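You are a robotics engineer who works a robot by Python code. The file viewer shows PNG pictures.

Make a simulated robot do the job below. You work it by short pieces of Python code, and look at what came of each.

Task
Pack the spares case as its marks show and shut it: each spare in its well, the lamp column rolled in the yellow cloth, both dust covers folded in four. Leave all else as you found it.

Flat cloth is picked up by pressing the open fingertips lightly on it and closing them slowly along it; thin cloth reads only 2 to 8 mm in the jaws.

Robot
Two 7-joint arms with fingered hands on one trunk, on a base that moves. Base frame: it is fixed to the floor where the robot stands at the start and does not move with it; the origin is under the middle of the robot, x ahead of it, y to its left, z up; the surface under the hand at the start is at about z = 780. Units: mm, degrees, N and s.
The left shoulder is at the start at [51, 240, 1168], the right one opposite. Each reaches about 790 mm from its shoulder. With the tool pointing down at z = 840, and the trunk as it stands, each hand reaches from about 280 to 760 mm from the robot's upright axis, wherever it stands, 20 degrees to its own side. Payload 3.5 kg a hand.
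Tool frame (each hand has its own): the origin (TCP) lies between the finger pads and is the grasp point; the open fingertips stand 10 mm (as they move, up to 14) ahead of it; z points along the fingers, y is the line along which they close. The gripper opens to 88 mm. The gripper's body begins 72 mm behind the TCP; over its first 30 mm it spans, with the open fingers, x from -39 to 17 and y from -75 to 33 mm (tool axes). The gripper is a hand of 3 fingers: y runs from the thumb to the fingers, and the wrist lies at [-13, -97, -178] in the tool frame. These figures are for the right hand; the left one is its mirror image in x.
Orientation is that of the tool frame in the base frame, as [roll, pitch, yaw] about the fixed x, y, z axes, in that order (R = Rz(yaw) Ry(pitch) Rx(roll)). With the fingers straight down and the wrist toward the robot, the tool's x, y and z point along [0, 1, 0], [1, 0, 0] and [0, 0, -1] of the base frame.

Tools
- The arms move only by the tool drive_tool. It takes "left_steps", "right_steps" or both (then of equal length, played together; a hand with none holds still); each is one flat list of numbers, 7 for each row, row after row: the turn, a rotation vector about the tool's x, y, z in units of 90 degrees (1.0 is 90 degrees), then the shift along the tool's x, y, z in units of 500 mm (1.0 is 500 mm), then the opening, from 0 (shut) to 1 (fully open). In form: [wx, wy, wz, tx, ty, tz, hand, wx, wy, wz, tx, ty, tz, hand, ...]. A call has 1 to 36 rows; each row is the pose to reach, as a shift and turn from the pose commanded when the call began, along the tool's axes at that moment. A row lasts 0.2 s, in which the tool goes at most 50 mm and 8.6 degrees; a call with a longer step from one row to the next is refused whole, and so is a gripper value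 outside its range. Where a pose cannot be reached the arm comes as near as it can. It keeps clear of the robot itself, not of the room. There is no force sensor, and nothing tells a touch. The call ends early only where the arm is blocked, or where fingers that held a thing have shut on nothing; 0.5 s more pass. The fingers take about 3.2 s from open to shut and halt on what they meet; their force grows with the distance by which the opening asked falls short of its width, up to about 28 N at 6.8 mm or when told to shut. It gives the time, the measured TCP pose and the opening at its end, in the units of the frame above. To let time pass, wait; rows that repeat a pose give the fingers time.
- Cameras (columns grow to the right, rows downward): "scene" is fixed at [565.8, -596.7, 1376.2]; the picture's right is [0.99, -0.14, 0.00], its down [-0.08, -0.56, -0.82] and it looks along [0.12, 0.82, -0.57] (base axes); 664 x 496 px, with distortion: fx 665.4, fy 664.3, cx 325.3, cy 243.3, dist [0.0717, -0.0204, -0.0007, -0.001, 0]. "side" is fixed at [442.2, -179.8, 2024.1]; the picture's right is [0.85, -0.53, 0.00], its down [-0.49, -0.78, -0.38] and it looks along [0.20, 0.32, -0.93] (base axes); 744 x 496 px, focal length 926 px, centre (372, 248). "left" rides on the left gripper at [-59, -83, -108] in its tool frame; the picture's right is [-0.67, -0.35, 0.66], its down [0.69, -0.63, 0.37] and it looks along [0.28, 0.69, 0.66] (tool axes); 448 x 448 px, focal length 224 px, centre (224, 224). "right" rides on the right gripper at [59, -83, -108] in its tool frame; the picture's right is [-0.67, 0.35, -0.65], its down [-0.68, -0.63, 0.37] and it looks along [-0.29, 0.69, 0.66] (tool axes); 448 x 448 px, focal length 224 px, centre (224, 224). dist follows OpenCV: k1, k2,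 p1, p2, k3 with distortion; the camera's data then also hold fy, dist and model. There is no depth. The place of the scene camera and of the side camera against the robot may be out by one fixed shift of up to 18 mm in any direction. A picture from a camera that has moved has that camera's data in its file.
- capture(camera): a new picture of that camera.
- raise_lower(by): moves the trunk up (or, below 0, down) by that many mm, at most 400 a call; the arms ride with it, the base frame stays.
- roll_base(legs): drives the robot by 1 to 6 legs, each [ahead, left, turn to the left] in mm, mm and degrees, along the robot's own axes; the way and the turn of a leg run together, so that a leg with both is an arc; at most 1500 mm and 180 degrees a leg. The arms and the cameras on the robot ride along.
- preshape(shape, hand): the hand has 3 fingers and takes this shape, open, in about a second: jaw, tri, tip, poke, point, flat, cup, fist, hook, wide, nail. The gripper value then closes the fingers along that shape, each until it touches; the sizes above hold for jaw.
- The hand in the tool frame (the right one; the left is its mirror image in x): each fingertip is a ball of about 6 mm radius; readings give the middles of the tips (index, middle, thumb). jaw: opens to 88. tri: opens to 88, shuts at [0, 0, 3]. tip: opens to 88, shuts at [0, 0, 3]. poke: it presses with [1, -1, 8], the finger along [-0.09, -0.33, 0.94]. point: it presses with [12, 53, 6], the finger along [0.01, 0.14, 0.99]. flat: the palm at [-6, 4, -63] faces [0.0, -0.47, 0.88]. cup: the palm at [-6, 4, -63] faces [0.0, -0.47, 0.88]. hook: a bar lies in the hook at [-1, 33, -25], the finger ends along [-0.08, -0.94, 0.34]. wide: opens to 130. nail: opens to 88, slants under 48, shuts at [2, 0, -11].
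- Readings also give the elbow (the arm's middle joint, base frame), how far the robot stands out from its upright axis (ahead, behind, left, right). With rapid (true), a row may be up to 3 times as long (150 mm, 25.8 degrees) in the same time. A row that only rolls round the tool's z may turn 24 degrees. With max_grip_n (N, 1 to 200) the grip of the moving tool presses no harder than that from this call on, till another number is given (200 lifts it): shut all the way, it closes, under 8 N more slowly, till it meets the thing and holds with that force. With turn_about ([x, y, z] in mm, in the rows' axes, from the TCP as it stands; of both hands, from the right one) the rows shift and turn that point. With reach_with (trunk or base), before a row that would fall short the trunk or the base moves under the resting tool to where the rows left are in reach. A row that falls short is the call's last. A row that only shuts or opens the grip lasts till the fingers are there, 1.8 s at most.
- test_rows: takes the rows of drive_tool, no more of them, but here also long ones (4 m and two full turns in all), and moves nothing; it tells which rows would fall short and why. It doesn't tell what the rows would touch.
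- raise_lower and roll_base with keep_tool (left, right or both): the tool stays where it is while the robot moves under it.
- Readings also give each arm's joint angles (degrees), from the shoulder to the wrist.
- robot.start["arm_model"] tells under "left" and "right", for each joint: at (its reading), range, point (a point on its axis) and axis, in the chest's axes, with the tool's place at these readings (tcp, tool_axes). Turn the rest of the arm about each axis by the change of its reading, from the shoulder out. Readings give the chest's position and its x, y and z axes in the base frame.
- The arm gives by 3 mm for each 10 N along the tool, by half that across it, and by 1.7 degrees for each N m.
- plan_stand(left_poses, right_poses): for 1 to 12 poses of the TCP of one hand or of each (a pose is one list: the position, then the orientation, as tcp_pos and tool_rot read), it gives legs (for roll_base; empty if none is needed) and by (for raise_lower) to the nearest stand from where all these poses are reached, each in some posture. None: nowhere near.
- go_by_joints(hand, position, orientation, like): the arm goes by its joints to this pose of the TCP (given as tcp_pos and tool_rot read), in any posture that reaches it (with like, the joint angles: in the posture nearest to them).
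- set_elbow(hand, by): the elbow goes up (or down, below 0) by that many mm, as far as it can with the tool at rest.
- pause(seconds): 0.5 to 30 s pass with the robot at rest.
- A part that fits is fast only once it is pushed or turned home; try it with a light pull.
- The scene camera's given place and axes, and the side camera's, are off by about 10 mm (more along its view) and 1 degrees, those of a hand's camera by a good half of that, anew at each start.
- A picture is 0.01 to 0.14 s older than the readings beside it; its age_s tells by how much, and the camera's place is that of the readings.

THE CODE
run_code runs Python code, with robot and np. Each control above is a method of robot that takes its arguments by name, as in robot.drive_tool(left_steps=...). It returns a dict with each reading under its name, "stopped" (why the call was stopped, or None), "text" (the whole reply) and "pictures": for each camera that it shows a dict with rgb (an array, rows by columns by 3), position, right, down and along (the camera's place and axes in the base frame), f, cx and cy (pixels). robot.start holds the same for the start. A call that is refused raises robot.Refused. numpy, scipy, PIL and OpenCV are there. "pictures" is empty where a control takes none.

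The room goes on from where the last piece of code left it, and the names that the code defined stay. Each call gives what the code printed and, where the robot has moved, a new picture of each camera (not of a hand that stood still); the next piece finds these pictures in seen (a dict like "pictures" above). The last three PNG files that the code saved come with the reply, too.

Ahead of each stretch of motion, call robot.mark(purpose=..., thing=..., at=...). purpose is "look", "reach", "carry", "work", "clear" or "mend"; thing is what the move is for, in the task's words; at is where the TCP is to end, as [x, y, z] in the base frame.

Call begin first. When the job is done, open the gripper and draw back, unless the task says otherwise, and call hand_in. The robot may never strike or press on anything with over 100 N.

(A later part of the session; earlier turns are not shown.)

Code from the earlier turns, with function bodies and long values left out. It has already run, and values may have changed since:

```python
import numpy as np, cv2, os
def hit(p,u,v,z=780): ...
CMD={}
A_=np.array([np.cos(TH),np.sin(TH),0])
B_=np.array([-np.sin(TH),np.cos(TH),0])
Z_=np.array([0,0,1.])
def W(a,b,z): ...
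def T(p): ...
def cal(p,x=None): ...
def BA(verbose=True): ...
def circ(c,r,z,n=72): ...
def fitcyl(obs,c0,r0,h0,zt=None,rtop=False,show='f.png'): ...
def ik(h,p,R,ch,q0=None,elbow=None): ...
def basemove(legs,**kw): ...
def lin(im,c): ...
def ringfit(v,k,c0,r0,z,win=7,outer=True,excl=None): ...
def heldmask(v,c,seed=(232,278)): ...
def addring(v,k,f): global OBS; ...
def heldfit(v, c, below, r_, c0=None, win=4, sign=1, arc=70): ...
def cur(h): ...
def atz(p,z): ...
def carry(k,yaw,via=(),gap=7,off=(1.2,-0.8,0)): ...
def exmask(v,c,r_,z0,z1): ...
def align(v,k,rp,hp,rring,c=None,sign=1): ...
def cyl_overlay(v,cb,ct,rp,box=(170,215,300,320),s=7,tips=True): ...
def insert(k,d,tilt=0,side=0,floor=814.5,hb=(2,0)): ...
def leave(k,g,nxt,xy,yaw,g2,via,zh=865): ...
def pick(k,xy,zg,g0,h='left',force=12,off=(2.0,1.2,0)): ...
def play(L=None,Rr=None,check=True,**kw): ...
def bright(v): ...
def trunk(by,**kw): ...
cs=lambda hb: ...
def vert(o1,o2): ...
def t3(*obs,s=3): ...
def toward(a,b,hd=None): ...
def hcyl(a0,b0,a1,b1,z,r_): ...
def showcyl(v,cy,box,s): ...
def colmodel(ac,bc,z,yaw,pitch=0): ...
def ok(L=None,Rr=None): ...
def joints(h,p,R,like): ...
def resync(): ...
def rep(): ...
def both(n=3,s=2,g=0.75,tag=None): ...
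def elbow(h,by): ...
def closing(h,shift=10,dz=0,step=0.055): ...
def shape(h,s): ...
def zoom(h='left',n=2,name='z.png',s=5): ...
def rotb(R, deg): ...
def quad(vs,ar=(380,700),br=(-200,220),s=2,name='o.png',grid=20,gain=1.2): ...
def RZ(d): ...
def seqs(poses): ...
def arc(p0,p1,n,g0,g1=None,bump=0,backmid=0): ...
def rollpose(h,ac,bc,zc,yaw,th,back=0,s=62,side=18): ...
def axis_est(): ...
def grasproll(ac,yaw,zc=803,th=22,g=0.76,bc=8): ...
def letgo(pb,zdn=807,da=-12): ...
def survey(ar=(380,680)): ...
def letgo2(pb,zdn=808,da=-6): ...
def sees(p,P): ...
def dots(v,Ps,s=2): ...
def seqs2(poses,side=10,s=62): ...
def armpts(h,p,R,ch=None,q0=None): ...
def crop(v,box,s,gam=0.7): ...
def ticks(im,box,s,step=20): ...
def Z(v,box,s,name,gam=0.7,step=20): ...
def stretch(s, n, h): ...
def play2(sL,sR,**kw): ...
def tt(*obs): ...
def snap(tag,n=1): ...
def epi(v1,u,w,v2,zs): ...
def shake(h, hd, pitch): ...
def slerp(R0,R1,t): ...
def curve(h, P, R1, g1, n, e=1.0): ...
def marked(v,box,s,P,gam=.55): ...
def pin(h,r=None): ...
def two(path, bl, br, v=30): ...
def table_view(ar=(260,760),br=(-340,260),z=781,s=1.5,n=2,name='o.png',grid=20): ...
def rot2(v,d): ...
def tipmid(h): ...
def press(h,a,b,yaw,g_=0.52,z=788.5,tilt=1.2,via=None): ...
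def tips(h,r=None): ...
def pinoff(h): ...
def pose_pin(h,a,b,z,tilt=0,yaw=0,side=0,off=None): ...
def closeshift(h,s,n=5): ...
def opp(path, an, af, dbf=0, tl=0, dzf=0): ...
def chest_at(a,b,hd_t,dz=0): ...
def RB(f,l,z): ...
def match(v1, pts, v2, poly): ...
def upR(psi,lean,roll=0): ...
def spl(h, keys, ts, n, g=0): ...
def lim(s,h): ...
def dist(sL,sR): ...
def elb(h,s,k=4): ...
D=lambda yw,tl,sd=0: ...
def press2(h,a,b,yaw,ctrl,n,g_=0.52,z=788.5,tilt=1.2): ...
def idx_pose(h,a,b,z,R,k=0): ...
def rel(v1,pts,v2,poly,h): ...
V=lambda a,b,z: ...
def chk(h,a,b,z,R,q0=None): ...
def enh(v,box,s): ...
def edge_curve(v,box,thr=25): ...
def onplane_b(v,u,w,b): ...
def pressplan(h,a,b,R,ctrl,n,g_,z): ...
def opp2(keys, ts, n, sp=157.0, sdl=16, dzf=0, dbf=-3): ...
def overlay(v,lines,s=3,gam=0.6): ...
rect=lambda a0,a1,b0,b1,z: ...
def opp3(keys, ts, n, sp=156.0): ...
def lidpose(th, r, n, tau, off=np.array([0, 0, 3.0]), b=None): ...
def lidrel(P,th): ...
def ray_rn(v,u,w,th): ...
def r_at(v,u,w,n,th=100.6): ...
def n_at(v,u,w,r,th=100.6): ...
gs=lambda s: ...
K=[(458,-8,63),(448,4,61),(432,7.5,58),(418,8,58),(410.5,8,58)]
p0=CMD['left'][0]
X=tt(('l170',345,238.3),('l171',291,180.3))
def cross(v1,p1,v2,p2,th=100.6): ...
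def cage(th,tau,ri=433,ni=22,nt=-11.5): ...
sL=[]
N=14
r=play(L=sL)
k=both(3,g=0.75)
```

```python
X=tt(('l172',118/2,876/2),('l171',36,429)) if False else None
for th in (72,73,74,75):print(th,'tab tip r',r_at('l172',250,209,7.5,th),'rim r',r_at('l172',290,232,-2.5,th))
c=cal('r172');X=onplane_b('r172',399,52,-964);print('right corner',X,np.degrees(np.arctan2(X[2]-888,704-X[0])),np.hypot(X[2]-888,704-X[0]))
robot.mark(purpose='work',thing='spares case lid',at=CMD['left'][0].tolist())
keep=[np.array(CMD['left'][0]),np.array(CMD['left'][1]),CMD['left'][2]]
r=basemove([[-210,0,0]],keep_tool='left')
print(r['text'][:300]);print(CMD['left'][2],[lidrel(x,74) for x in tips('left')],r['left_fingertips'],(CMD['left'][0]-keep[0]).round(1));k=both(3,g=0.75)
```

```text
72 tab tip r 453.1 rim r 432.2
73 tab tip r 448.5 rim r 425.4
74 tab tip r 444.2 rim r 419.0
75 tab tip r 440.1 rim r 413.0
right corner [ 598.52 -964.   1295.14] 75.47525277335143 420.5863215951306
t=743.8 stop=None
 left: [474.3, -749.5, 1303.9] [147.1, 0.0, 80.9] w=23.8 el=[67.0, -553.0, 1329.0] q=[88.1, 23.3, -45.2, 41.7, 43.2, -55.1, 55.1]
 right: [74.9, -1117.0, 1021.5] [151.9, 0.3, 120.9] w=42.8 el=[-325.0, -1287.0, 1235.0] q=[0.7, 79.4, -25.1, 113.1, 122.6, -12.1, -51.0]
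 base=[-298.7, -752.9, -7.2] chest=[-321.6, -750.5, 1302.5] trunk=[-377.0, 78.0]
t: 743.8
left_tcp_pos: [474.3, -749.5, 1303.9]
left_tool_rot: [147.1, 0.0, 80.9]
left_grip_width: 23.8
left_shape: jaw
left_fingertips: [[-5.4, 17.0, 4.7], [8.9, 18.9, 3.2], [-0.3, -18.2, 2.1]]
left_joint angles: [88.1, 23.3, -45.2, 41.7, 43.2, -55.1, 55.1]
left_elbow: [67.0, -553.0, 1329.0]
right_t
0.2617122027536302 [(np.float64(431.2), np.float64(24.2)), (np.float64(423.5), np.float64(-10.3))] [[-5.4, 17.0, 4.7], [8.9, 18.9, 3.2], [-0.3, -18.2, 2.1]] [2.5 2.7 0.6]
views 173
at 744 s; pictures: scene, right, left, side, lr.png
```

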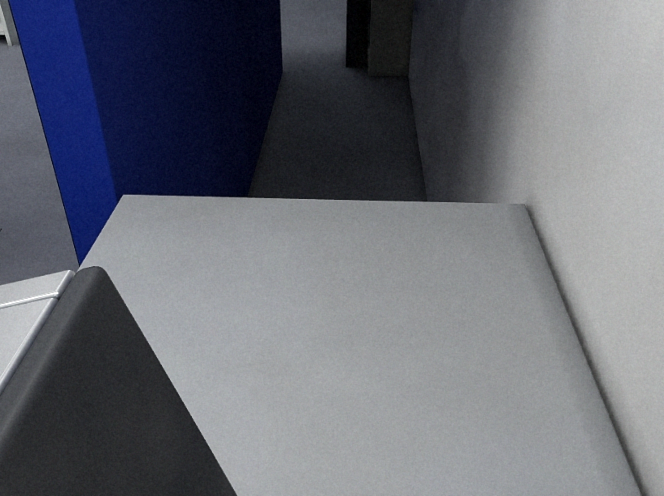

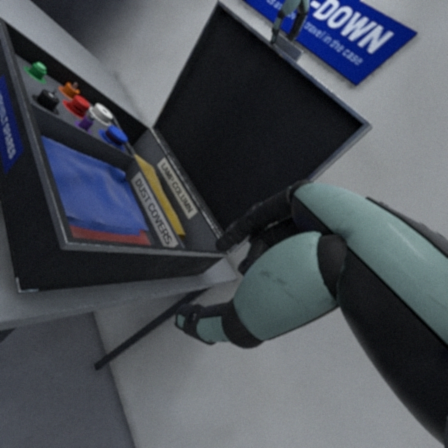

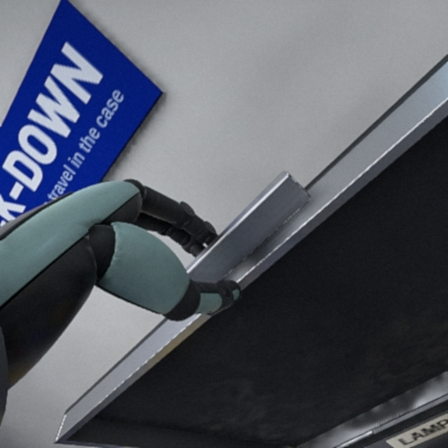

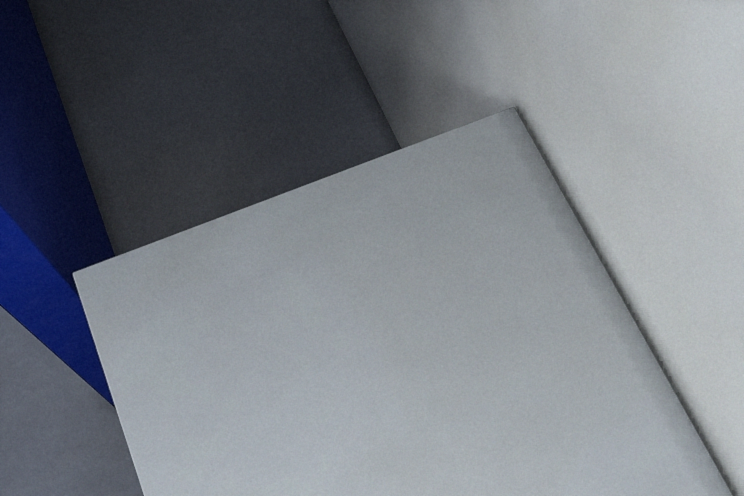

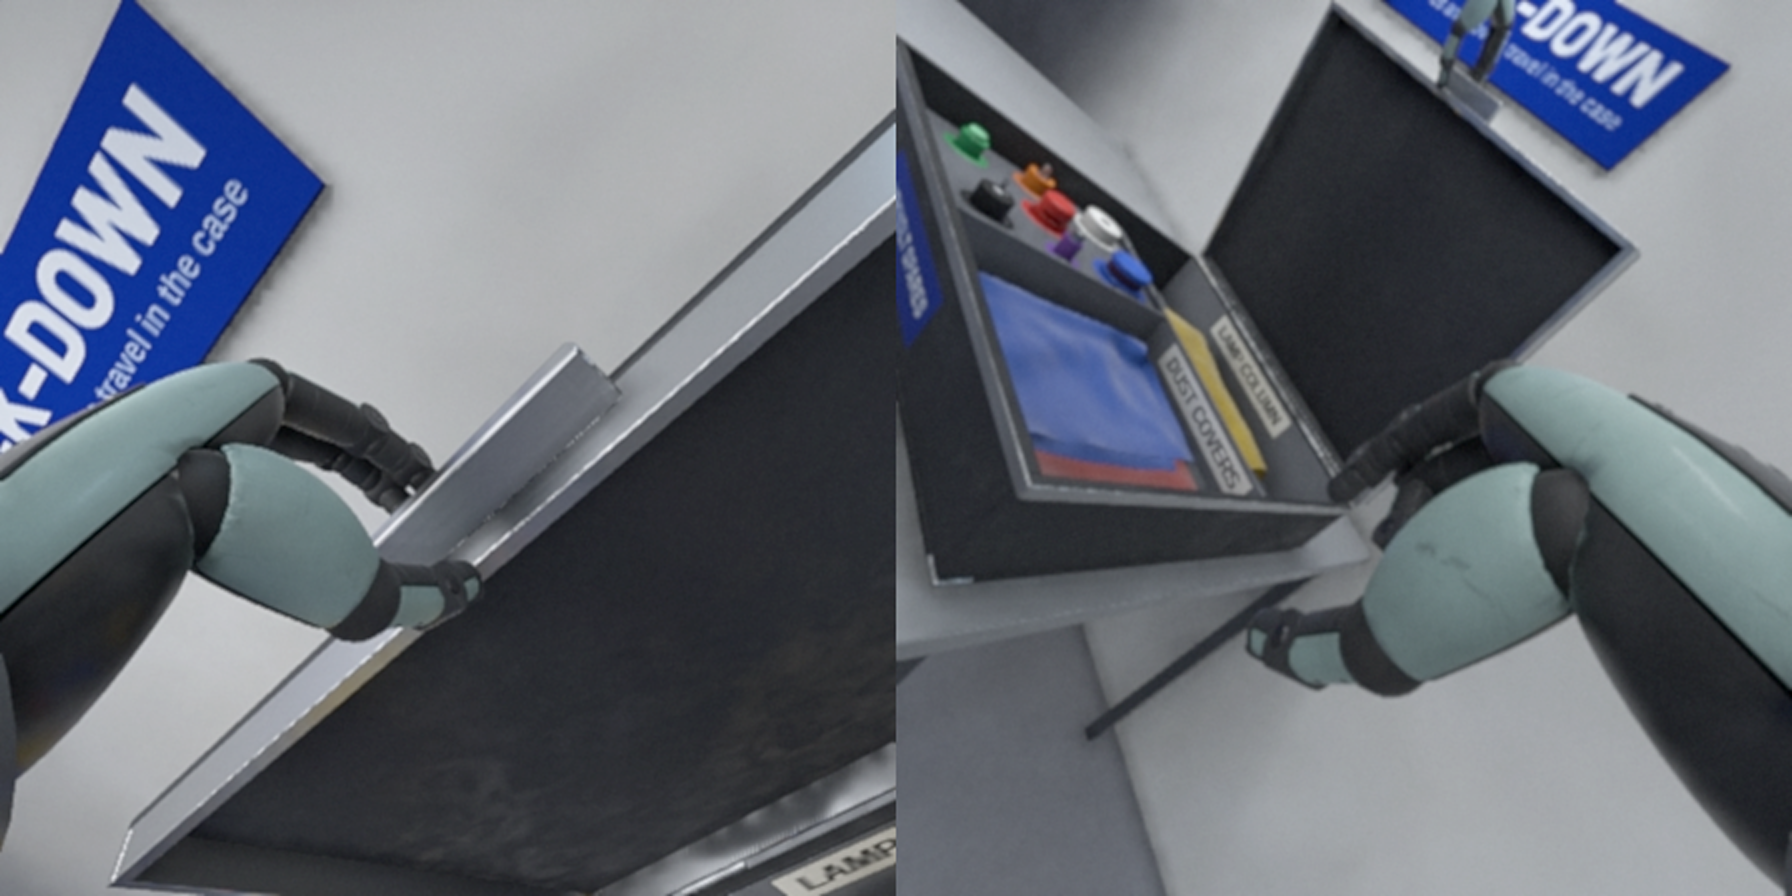

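```python
print(r['stopped'],[l for l in r['text'].split('\n') if 'short' in l or 'ended' in l])
def cage2(th):
    tau=np.interp(th,[0,15,30,45,60,74],[72,64,55,45,36,33]);m=np.radians(tau-(90-th))
    s_=np.interp(th,[58,70,74],[27,35,35]);ni=22;rc=np.interp(th,[58,68,74],[433,431.5,428.5])
    p,R=lidpose(th,rc,ni-s_/2*np.cos(m),tau);return p,R,gs(s_)
sL=[];N=24
for i in range(1,N+1):
    t=i/N;t=t*t*(3-2*t)*0.75+0.25*t;sL.append(cage2(74.3+(3-74.3)*t))
print(lim(sL,'left'),ok(L=sL+[cage2(-1)]));elb('left',sL,4)
```

```text
None ['cut short: leg 1']
(np.float64(30.9), np.float64(2.7)) True
left 3 [ 78.  31. -44.  68.  40. -69.  68.] 0.0 [ 147. -484. 1289.] [ 361. -651. 1383.]
left 7 [ 63.  37. -42.  98.  31. -82.  83.] 0.0 [ 114. -431. 1224.] [ 270. -651. 1324.]
left 11 [ 43.  39. -48. 118.   5. -85.  96.] 0.0 [  51. -399. 1144.] [ 171. -651. 1210.]
left 15 [ 29.  39. -62. 116. -31. -82. 115.] 0.0 [ -15. -390. 1092.] [ 103. -651. 1073.]
left 19 [ 22.  33. -71.  97. -55. -86. 138.] 0.0 [ -46. -413. 1060.] [  75. -651.  954.]
left 23 [ 20.  27. -73.  81. -63. -90. 152.] 0.0 [ -54. -442. 1042.] [  69. -651.  889.]
at 744 s; pictures: scene, side
```

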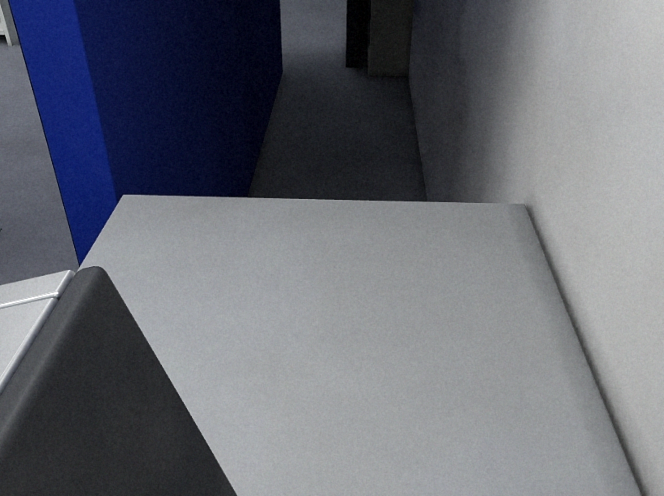

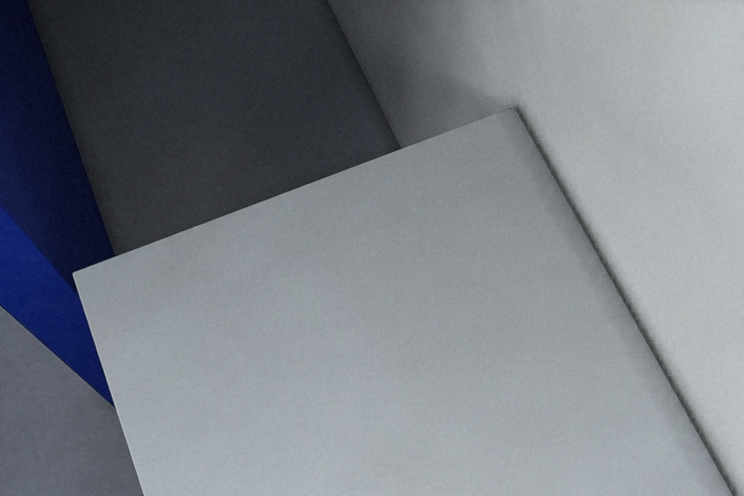

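```python
robot.mark(purpose='work',thing='spares case lid',at=cage2(0)[0].tolist())
r=play(L=sL);print([lidrel(x,3) for x in tips('left')],r['left_fingertips']);k=both(3,g=0.7)
Z(f'l{k}',(160,170,340,350),6,'a.png',0.6,10)
```

```text
t=749.0 stop=None
 left: [156.2, -699.0, 919.6] [109.7, -0.1, 80.5] w=14.8 el=[-128.9, -425.0, 1041.0] q=[19.7, 26.9, -72.1, 81.4, -64.0, -89.1, 151.2]
 right: [75.4, -1117.0, 1021.2] [152.0, 0.3, 120.9] w=42.8 el=[-324.0, -1287.0, 1234.0] q=[0.9, 79.2, -25.2, 112.8, 122.7, -12.4, -51.0]
 base=[-298.6, -753.0, -7.2] chest=[-322.0, -749.9, 1302.8] trunk=[-377.0, 78.0]
[(np.float64(429.0), np.float64(20.3)), (np.float64(437.9), np.float64(-5.8))] [[-4.6, 12.9, 3.0], [8.5, 14.3, 3.9], [-0.4, -14.7, 2.0]]
views 174
at 749 s; pictures: scene, left, side, lr.png, a.png
```

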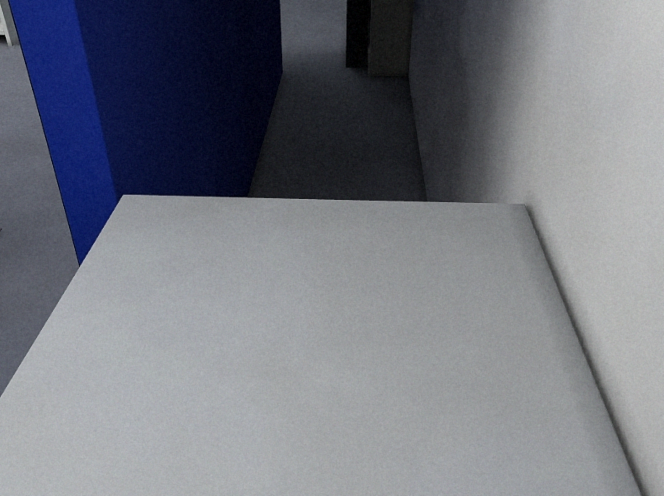

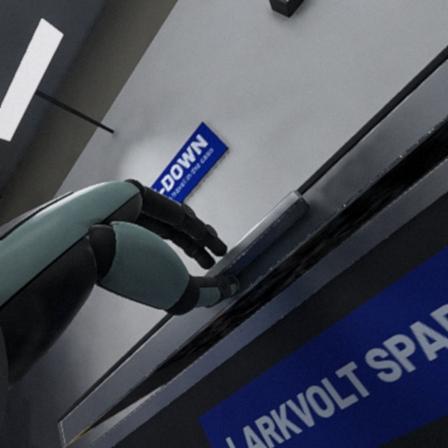

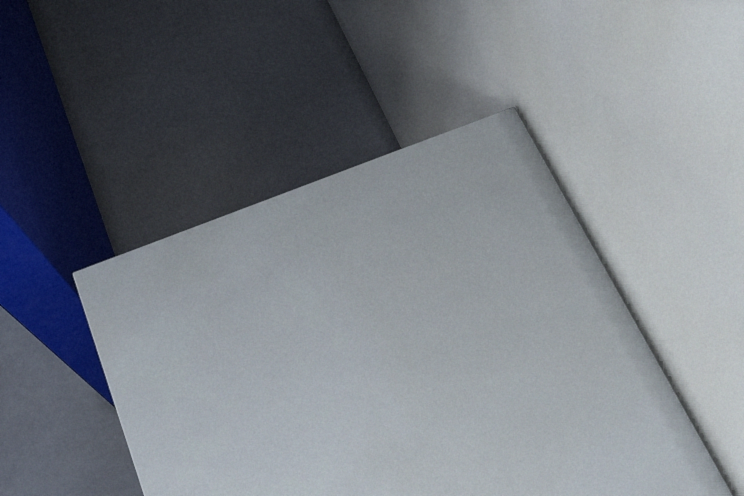

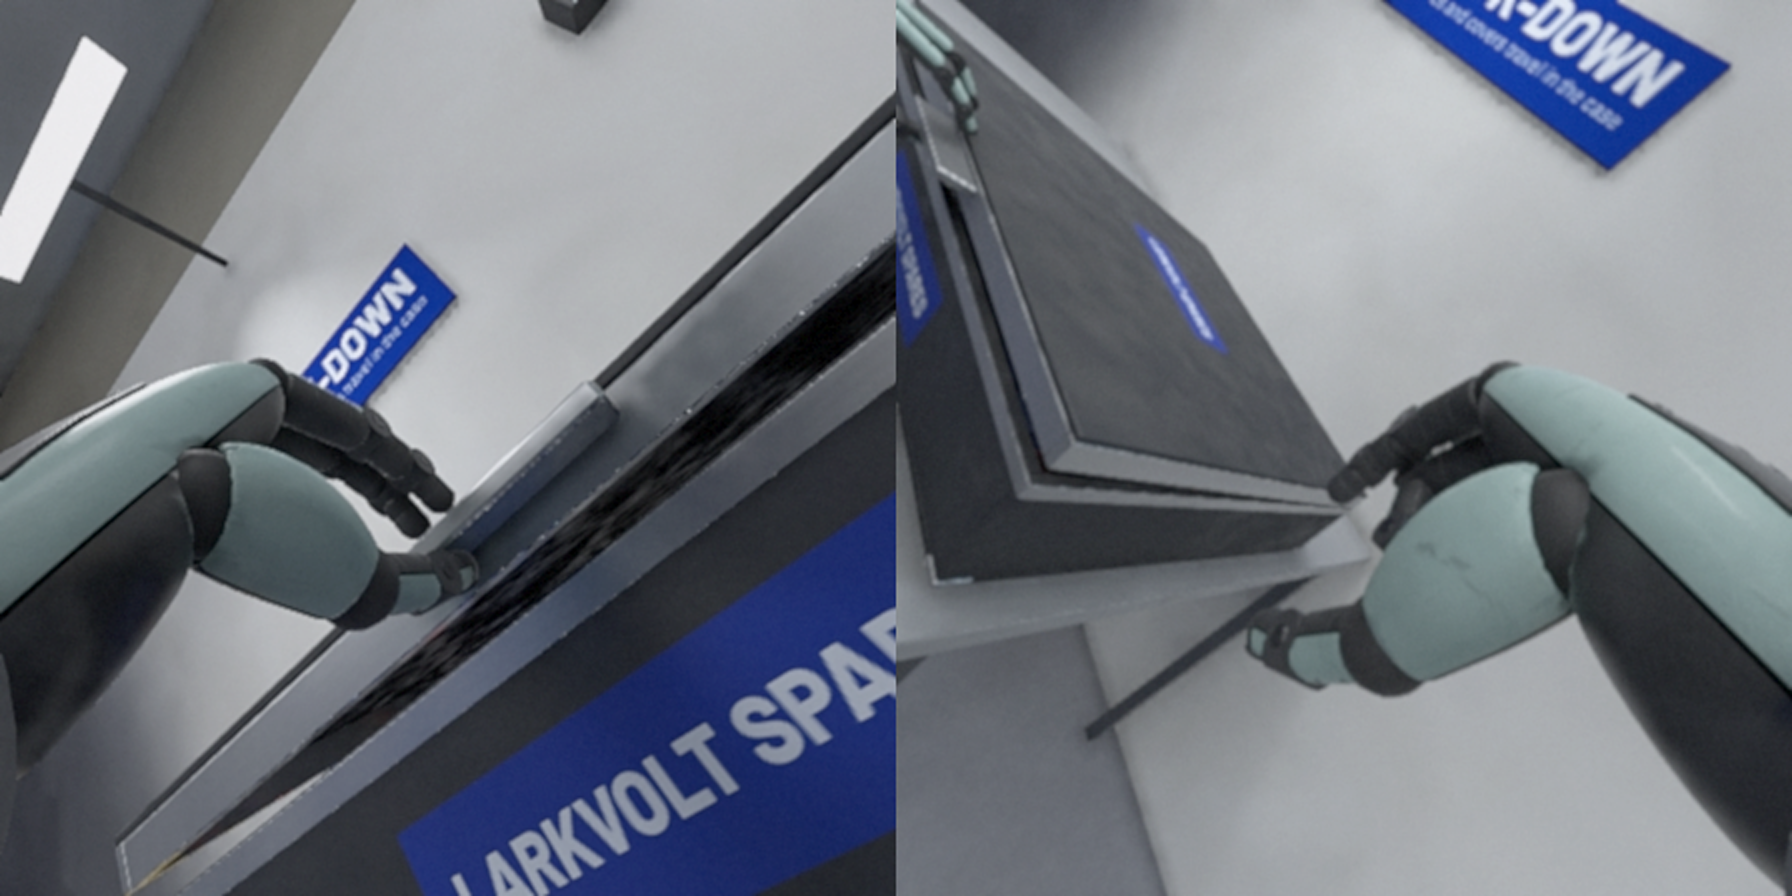

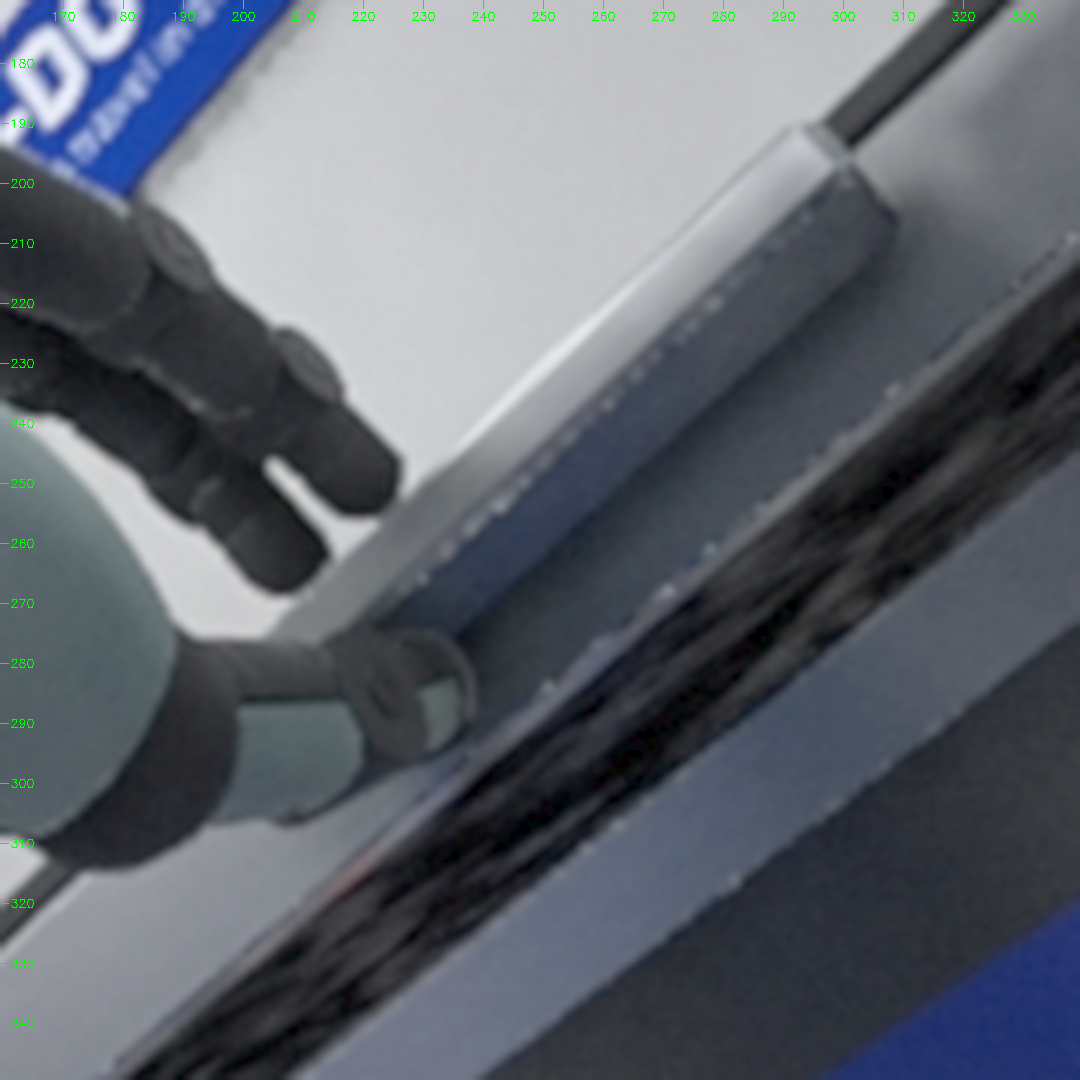

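```python
sL=[cage2(th) for th in (2.0,1.1,0.3,-0.3,-0.8)]
robot.mark(purpose='work',thing='spares case lid',at=sL[-1][0].tolist())
r=play(L=sL);print([lidrel(x,0) for x in tips('left')],r['left_fingertips'],T(np.array(r['left_tcp_pos']))-T(CMD['left'][0]));k=both(3,g=0.7)
Z(f'l{k}',(160,170,340,350),6,'a.png',0.6,10)
```

```text
OFF left [-3.2 -0.4  5.4] 1.1
t=750.4 stop=None
 left: [151.6, -699.5, 897.5] [106.9, 0.2, 80.4] w=16.2 el=[-135.0, -446.0, 1032.0] q=[18.9, 22.5, -71.8, 71.2, -68.5, -92.3, 159.6]
 right: [72.9, -1116.8, 1022.0] [151.9, 0.4, 120.8] w=42.8 el=[-324.0, -1286.0, 1234.0] q=[0.9, 79.1, -25.2, 112.8, 122.7, -12.4, -51.0]
 base=[-298.6, -752.9, -7.2] chest=[-325.3, -749.7, 1302.9] trunk=[-377.0, 78.0]
[(np.float64(429.9), np.float64(25.5)), (np.float64(441.4), np.float64(-3.9))] [[-5.4, 17.9, 4.1], [9.9, 19.7, 5.1], [0.4, -13.5, 1.6]] [-3.09 -0.89  5.4 ]
views 175
at 750 s; pictures: scene, left, side, lr.png, a.png
```

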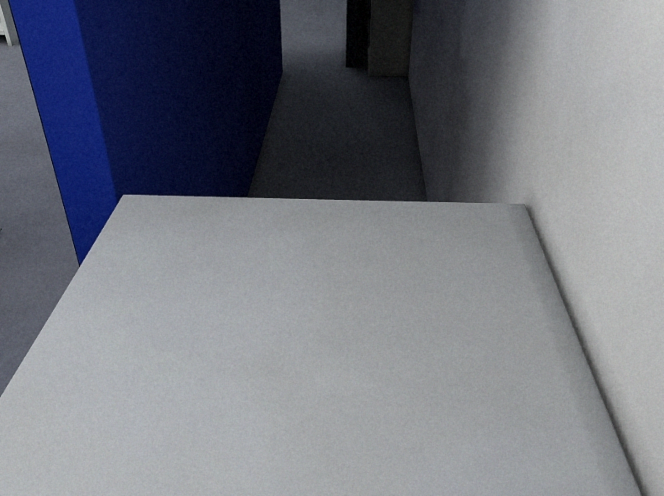

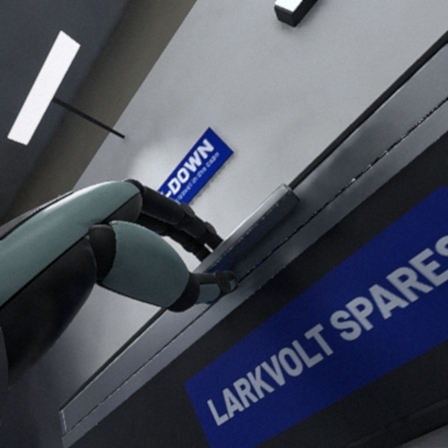

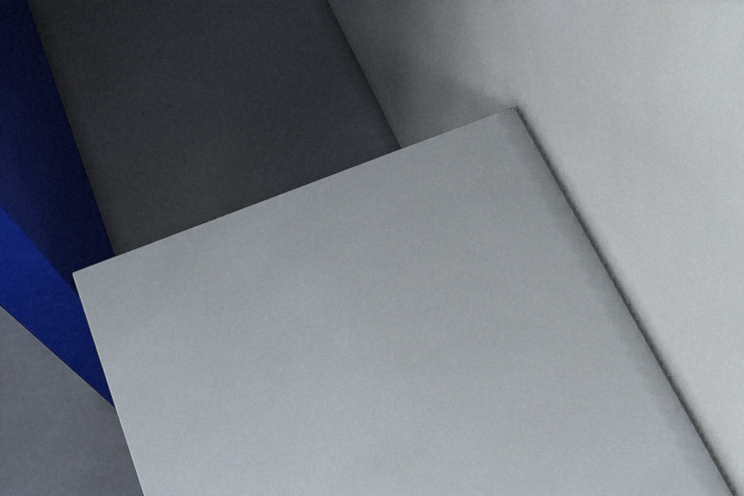

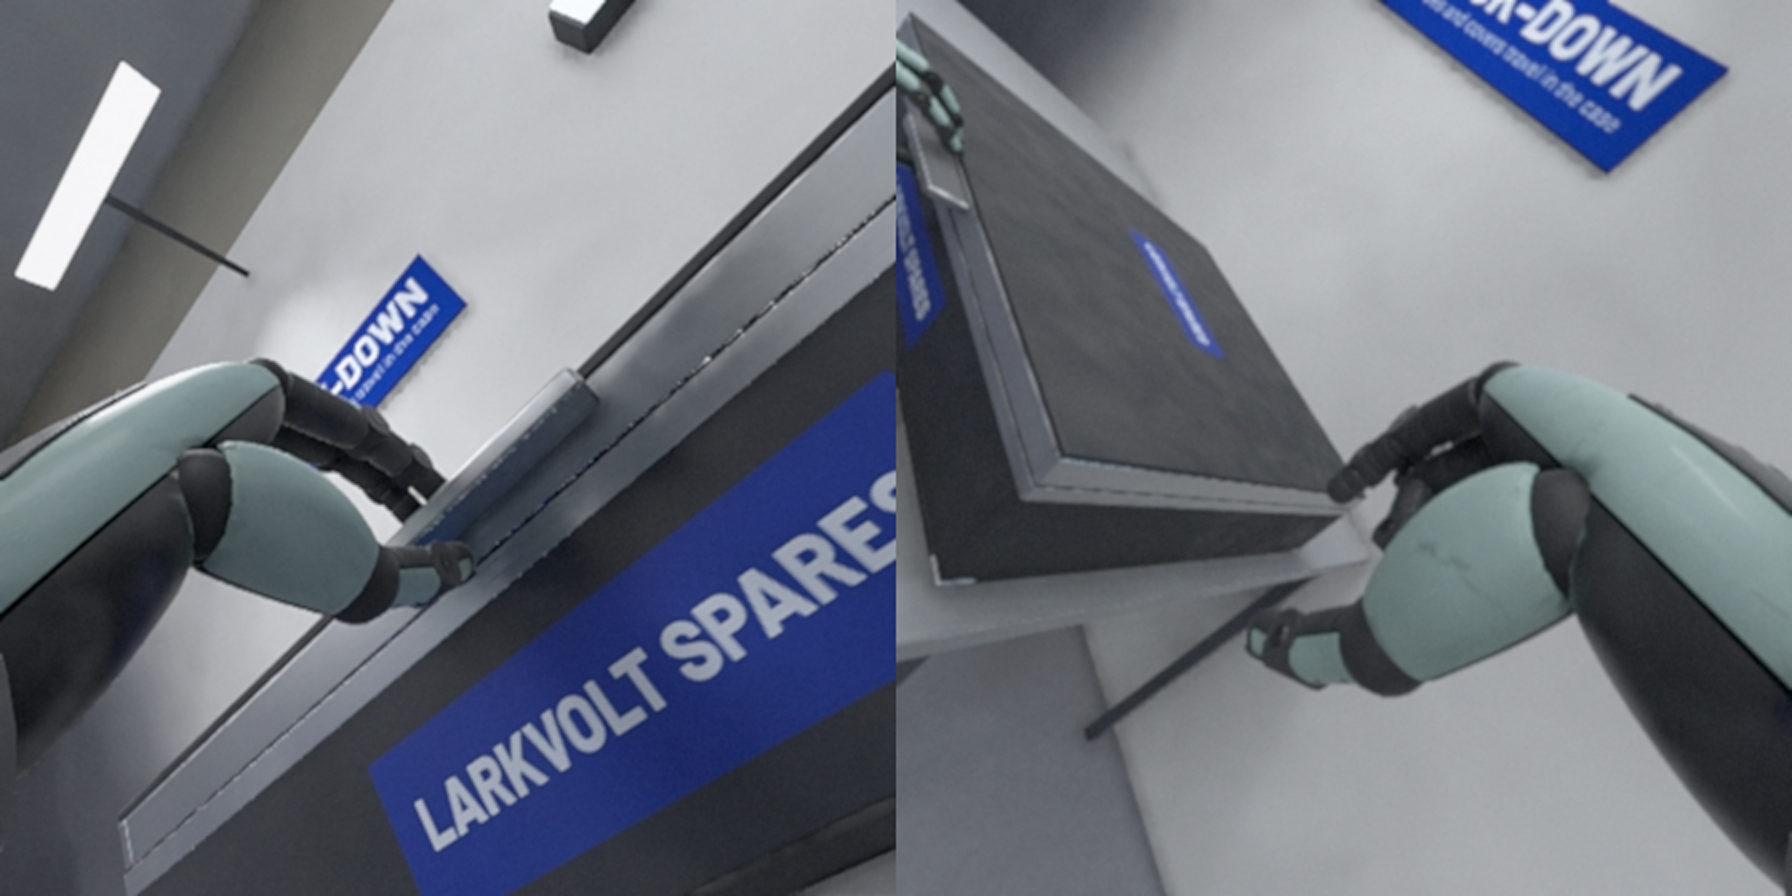

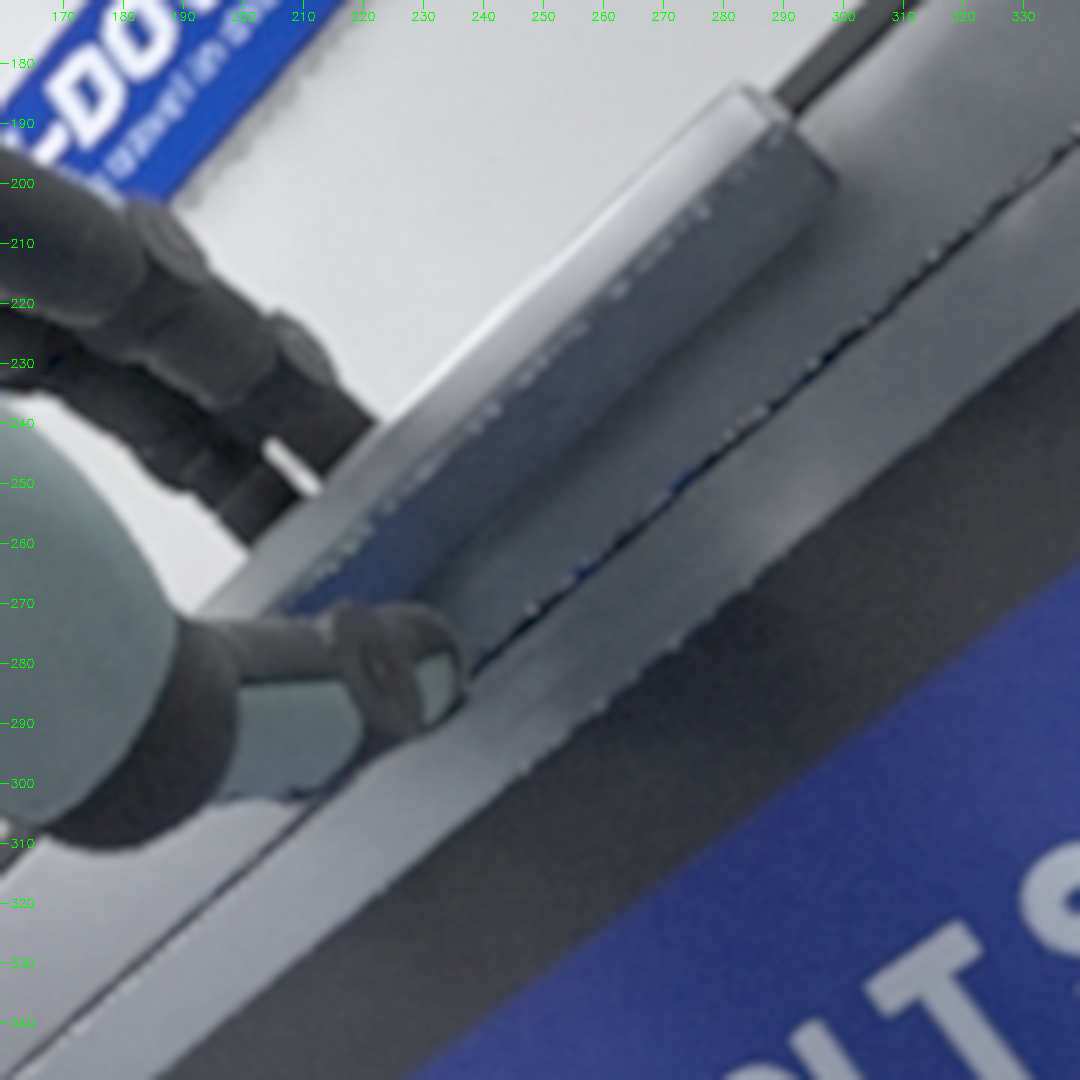

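```python
p,R,g=CMD['left']
sL=[(p+Z_*7,R,g+0.06),(p+Z_*9-A_*8,R,g+0.12),(p+Z_*10-A_*24,R,g+0.18)]
sv=list(CMD['left']);CMD['left']=list(sL[-1])
sL+=curve('left',[p+Z_*20-A_*65+B_*10,W(190,-600,985),W(185,-560,1040)],D(-12,50,0),1.0,11);CMD['left']=sv
pr,Rr_,gr=CMD['right']
sR=curve('right',[pr-A_*15-B_*10+Z_*10],Rr_,1.0,14)
print(lim(sL,'left'),ok(L=sL,Rr=sR));elb('left',sL,7)
if ok(L=sL,Rr=sR) is True:
    robot.mark(purpose='clear',thing='spares case lid',at=sL[-1][0].tolist())
    r=play(L=sL,Rr=sR);k=both(4,g=0.7)
```

```text
(np.float64(20.1), np.float64(2.3)) True
left 6 [ 15.  40. -75. 100. -61. -86. 144.] 0.0 [ -92. -381. 1065.] [   9. -610.  925.]
left 13 [ 19.  75. -72. 135. -42. -71. 134.] 0.0 [-106. -270. 1210.] [  -7. -506. 1080.]
t=753.7 stop=None
 left: [89.5, -582.3, 1039.3] [129.9, 0.1, 68.5] w=86.8 el=[-149.0, -247.0, 1208.0] q=[17.6, 74.7, -70.7, 136.1, -42.1, -71.3, 133.4]
 right: [58.0, -1123.5, 1032.0] [152.0, 0.4, 120.8] w=86.0 el=[-344.0, -1287.0, 1241.0] q=[-6.5, 80.3, -17.5, 115.1, 125.6, -14.3, -52.7]
 base=[-298.6, -753.0, -7.2] chest=[-322.8, -749.0, 1302.4] trunk=[-377.0, 78.0]
views 176
at 754 s; pictures: scene, right, left, side, lr.png
```

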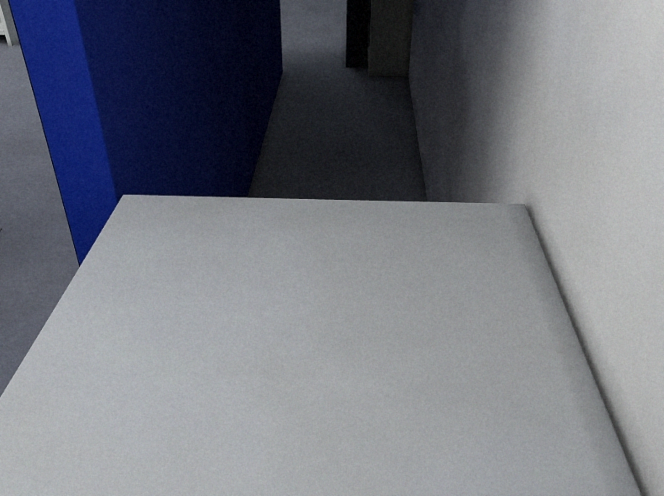

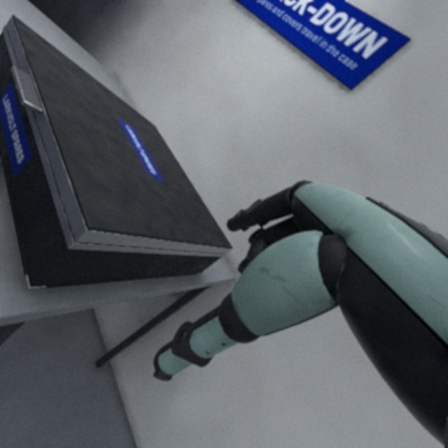

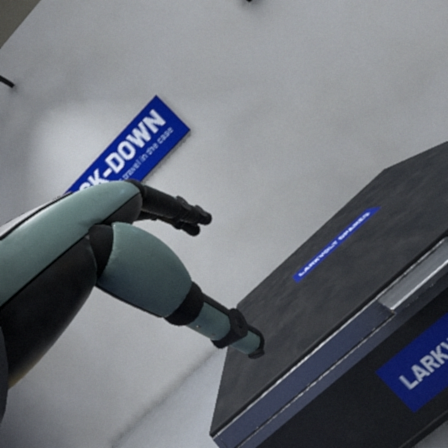

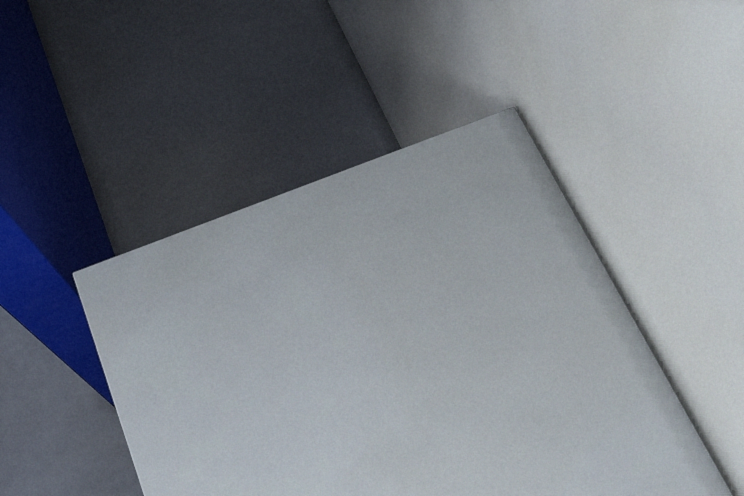

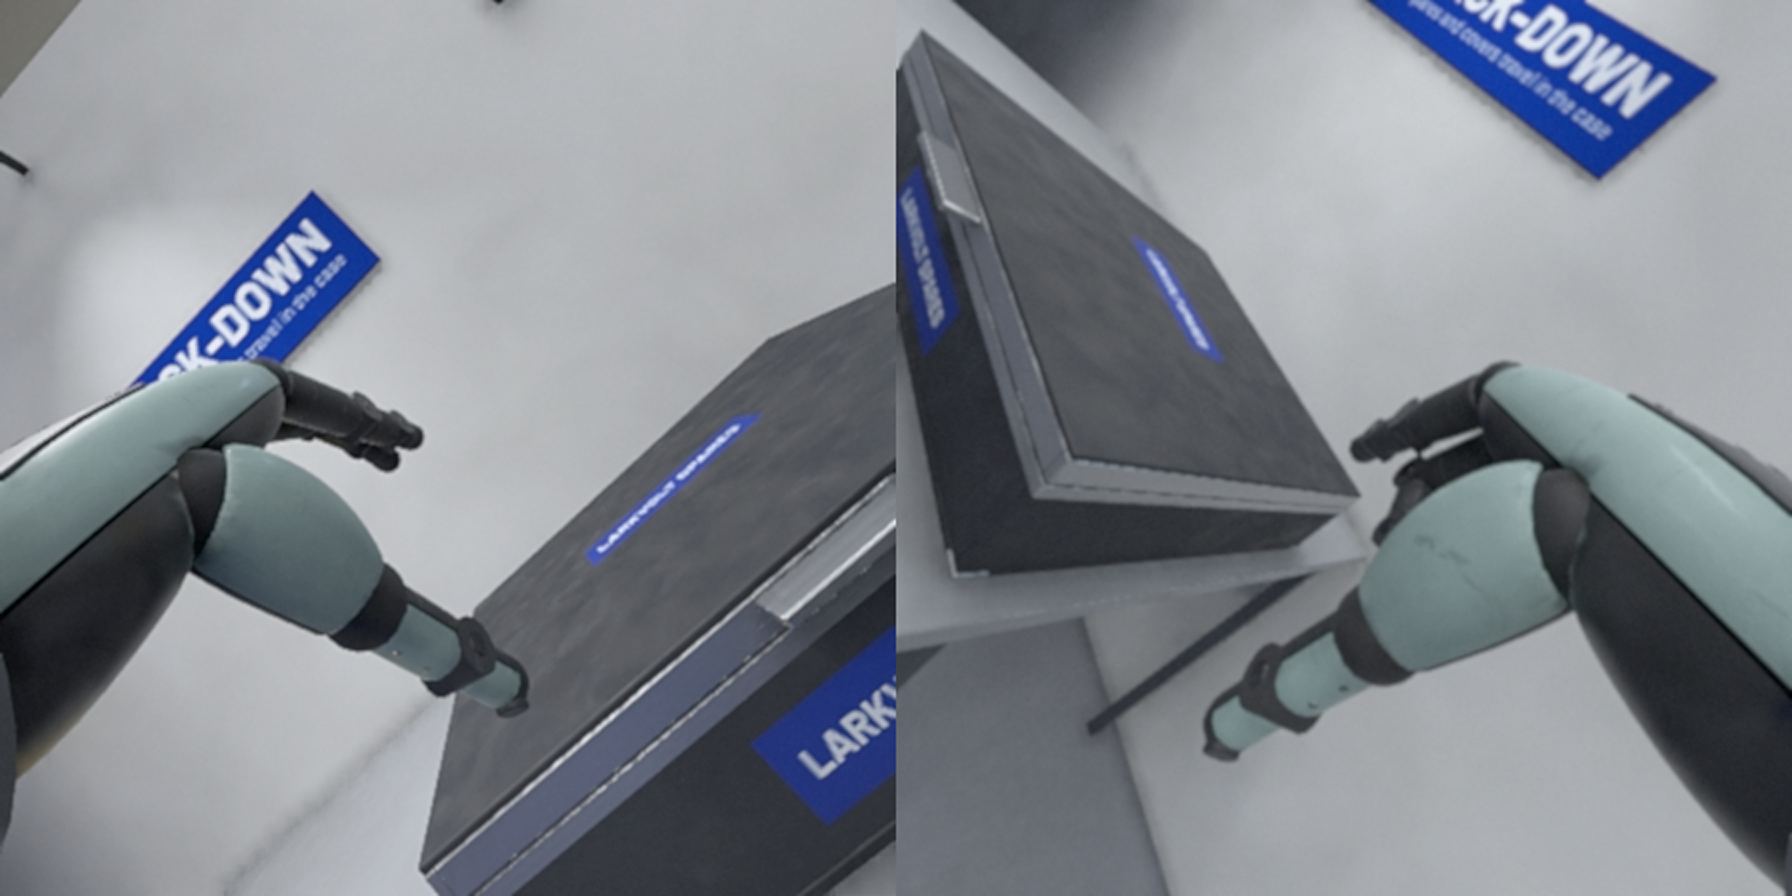

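```python
print('front-right rim corner (was 280,-963,883)',T(hit(cal('r176'),72,245.5,884)).round())
print('front-left rim corner (was 282,-405,883)',T(hit(cal('l176'),214,440,895)).round())
Z('r176',(0,170,250,310),5,'a.png',0.7,20)
```

```text
front-right rim corner (was 280,-963,883) [ 276. -970.  884.]
front-left rim corner (was 282,-405,883) [ 300. -389.  895.]
at 754 s; pictures: a.png
```

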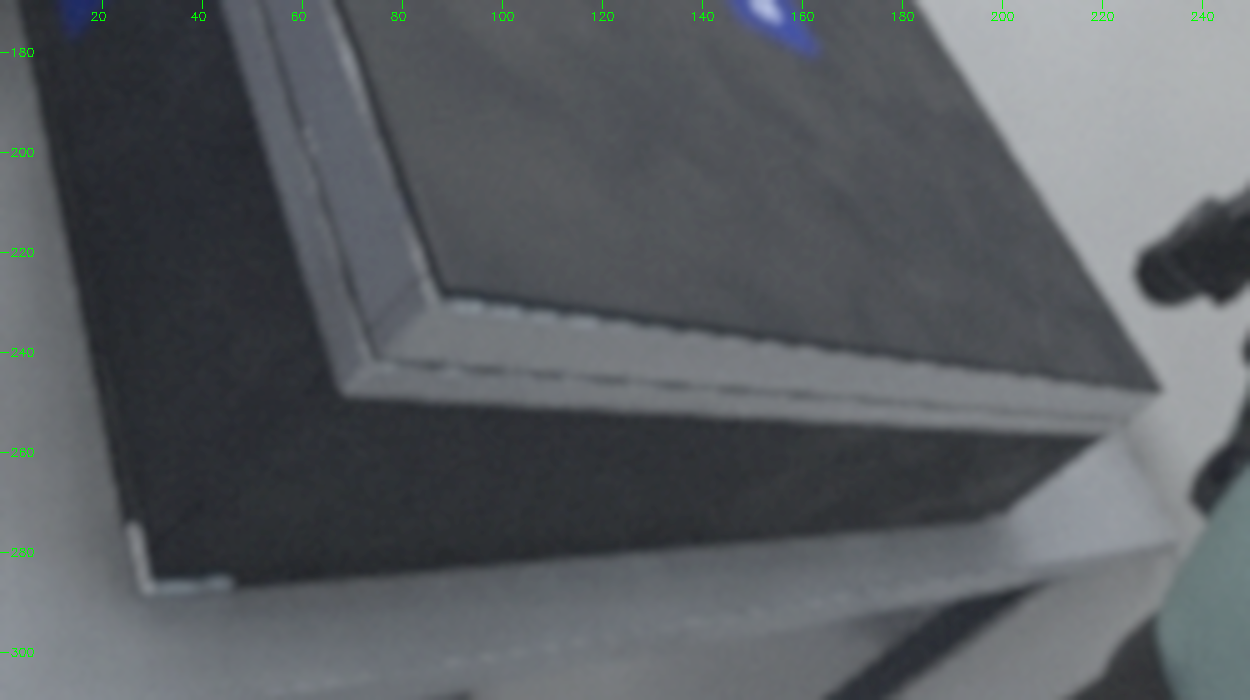

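Request:
hand_in()

```text
Handed in.
```

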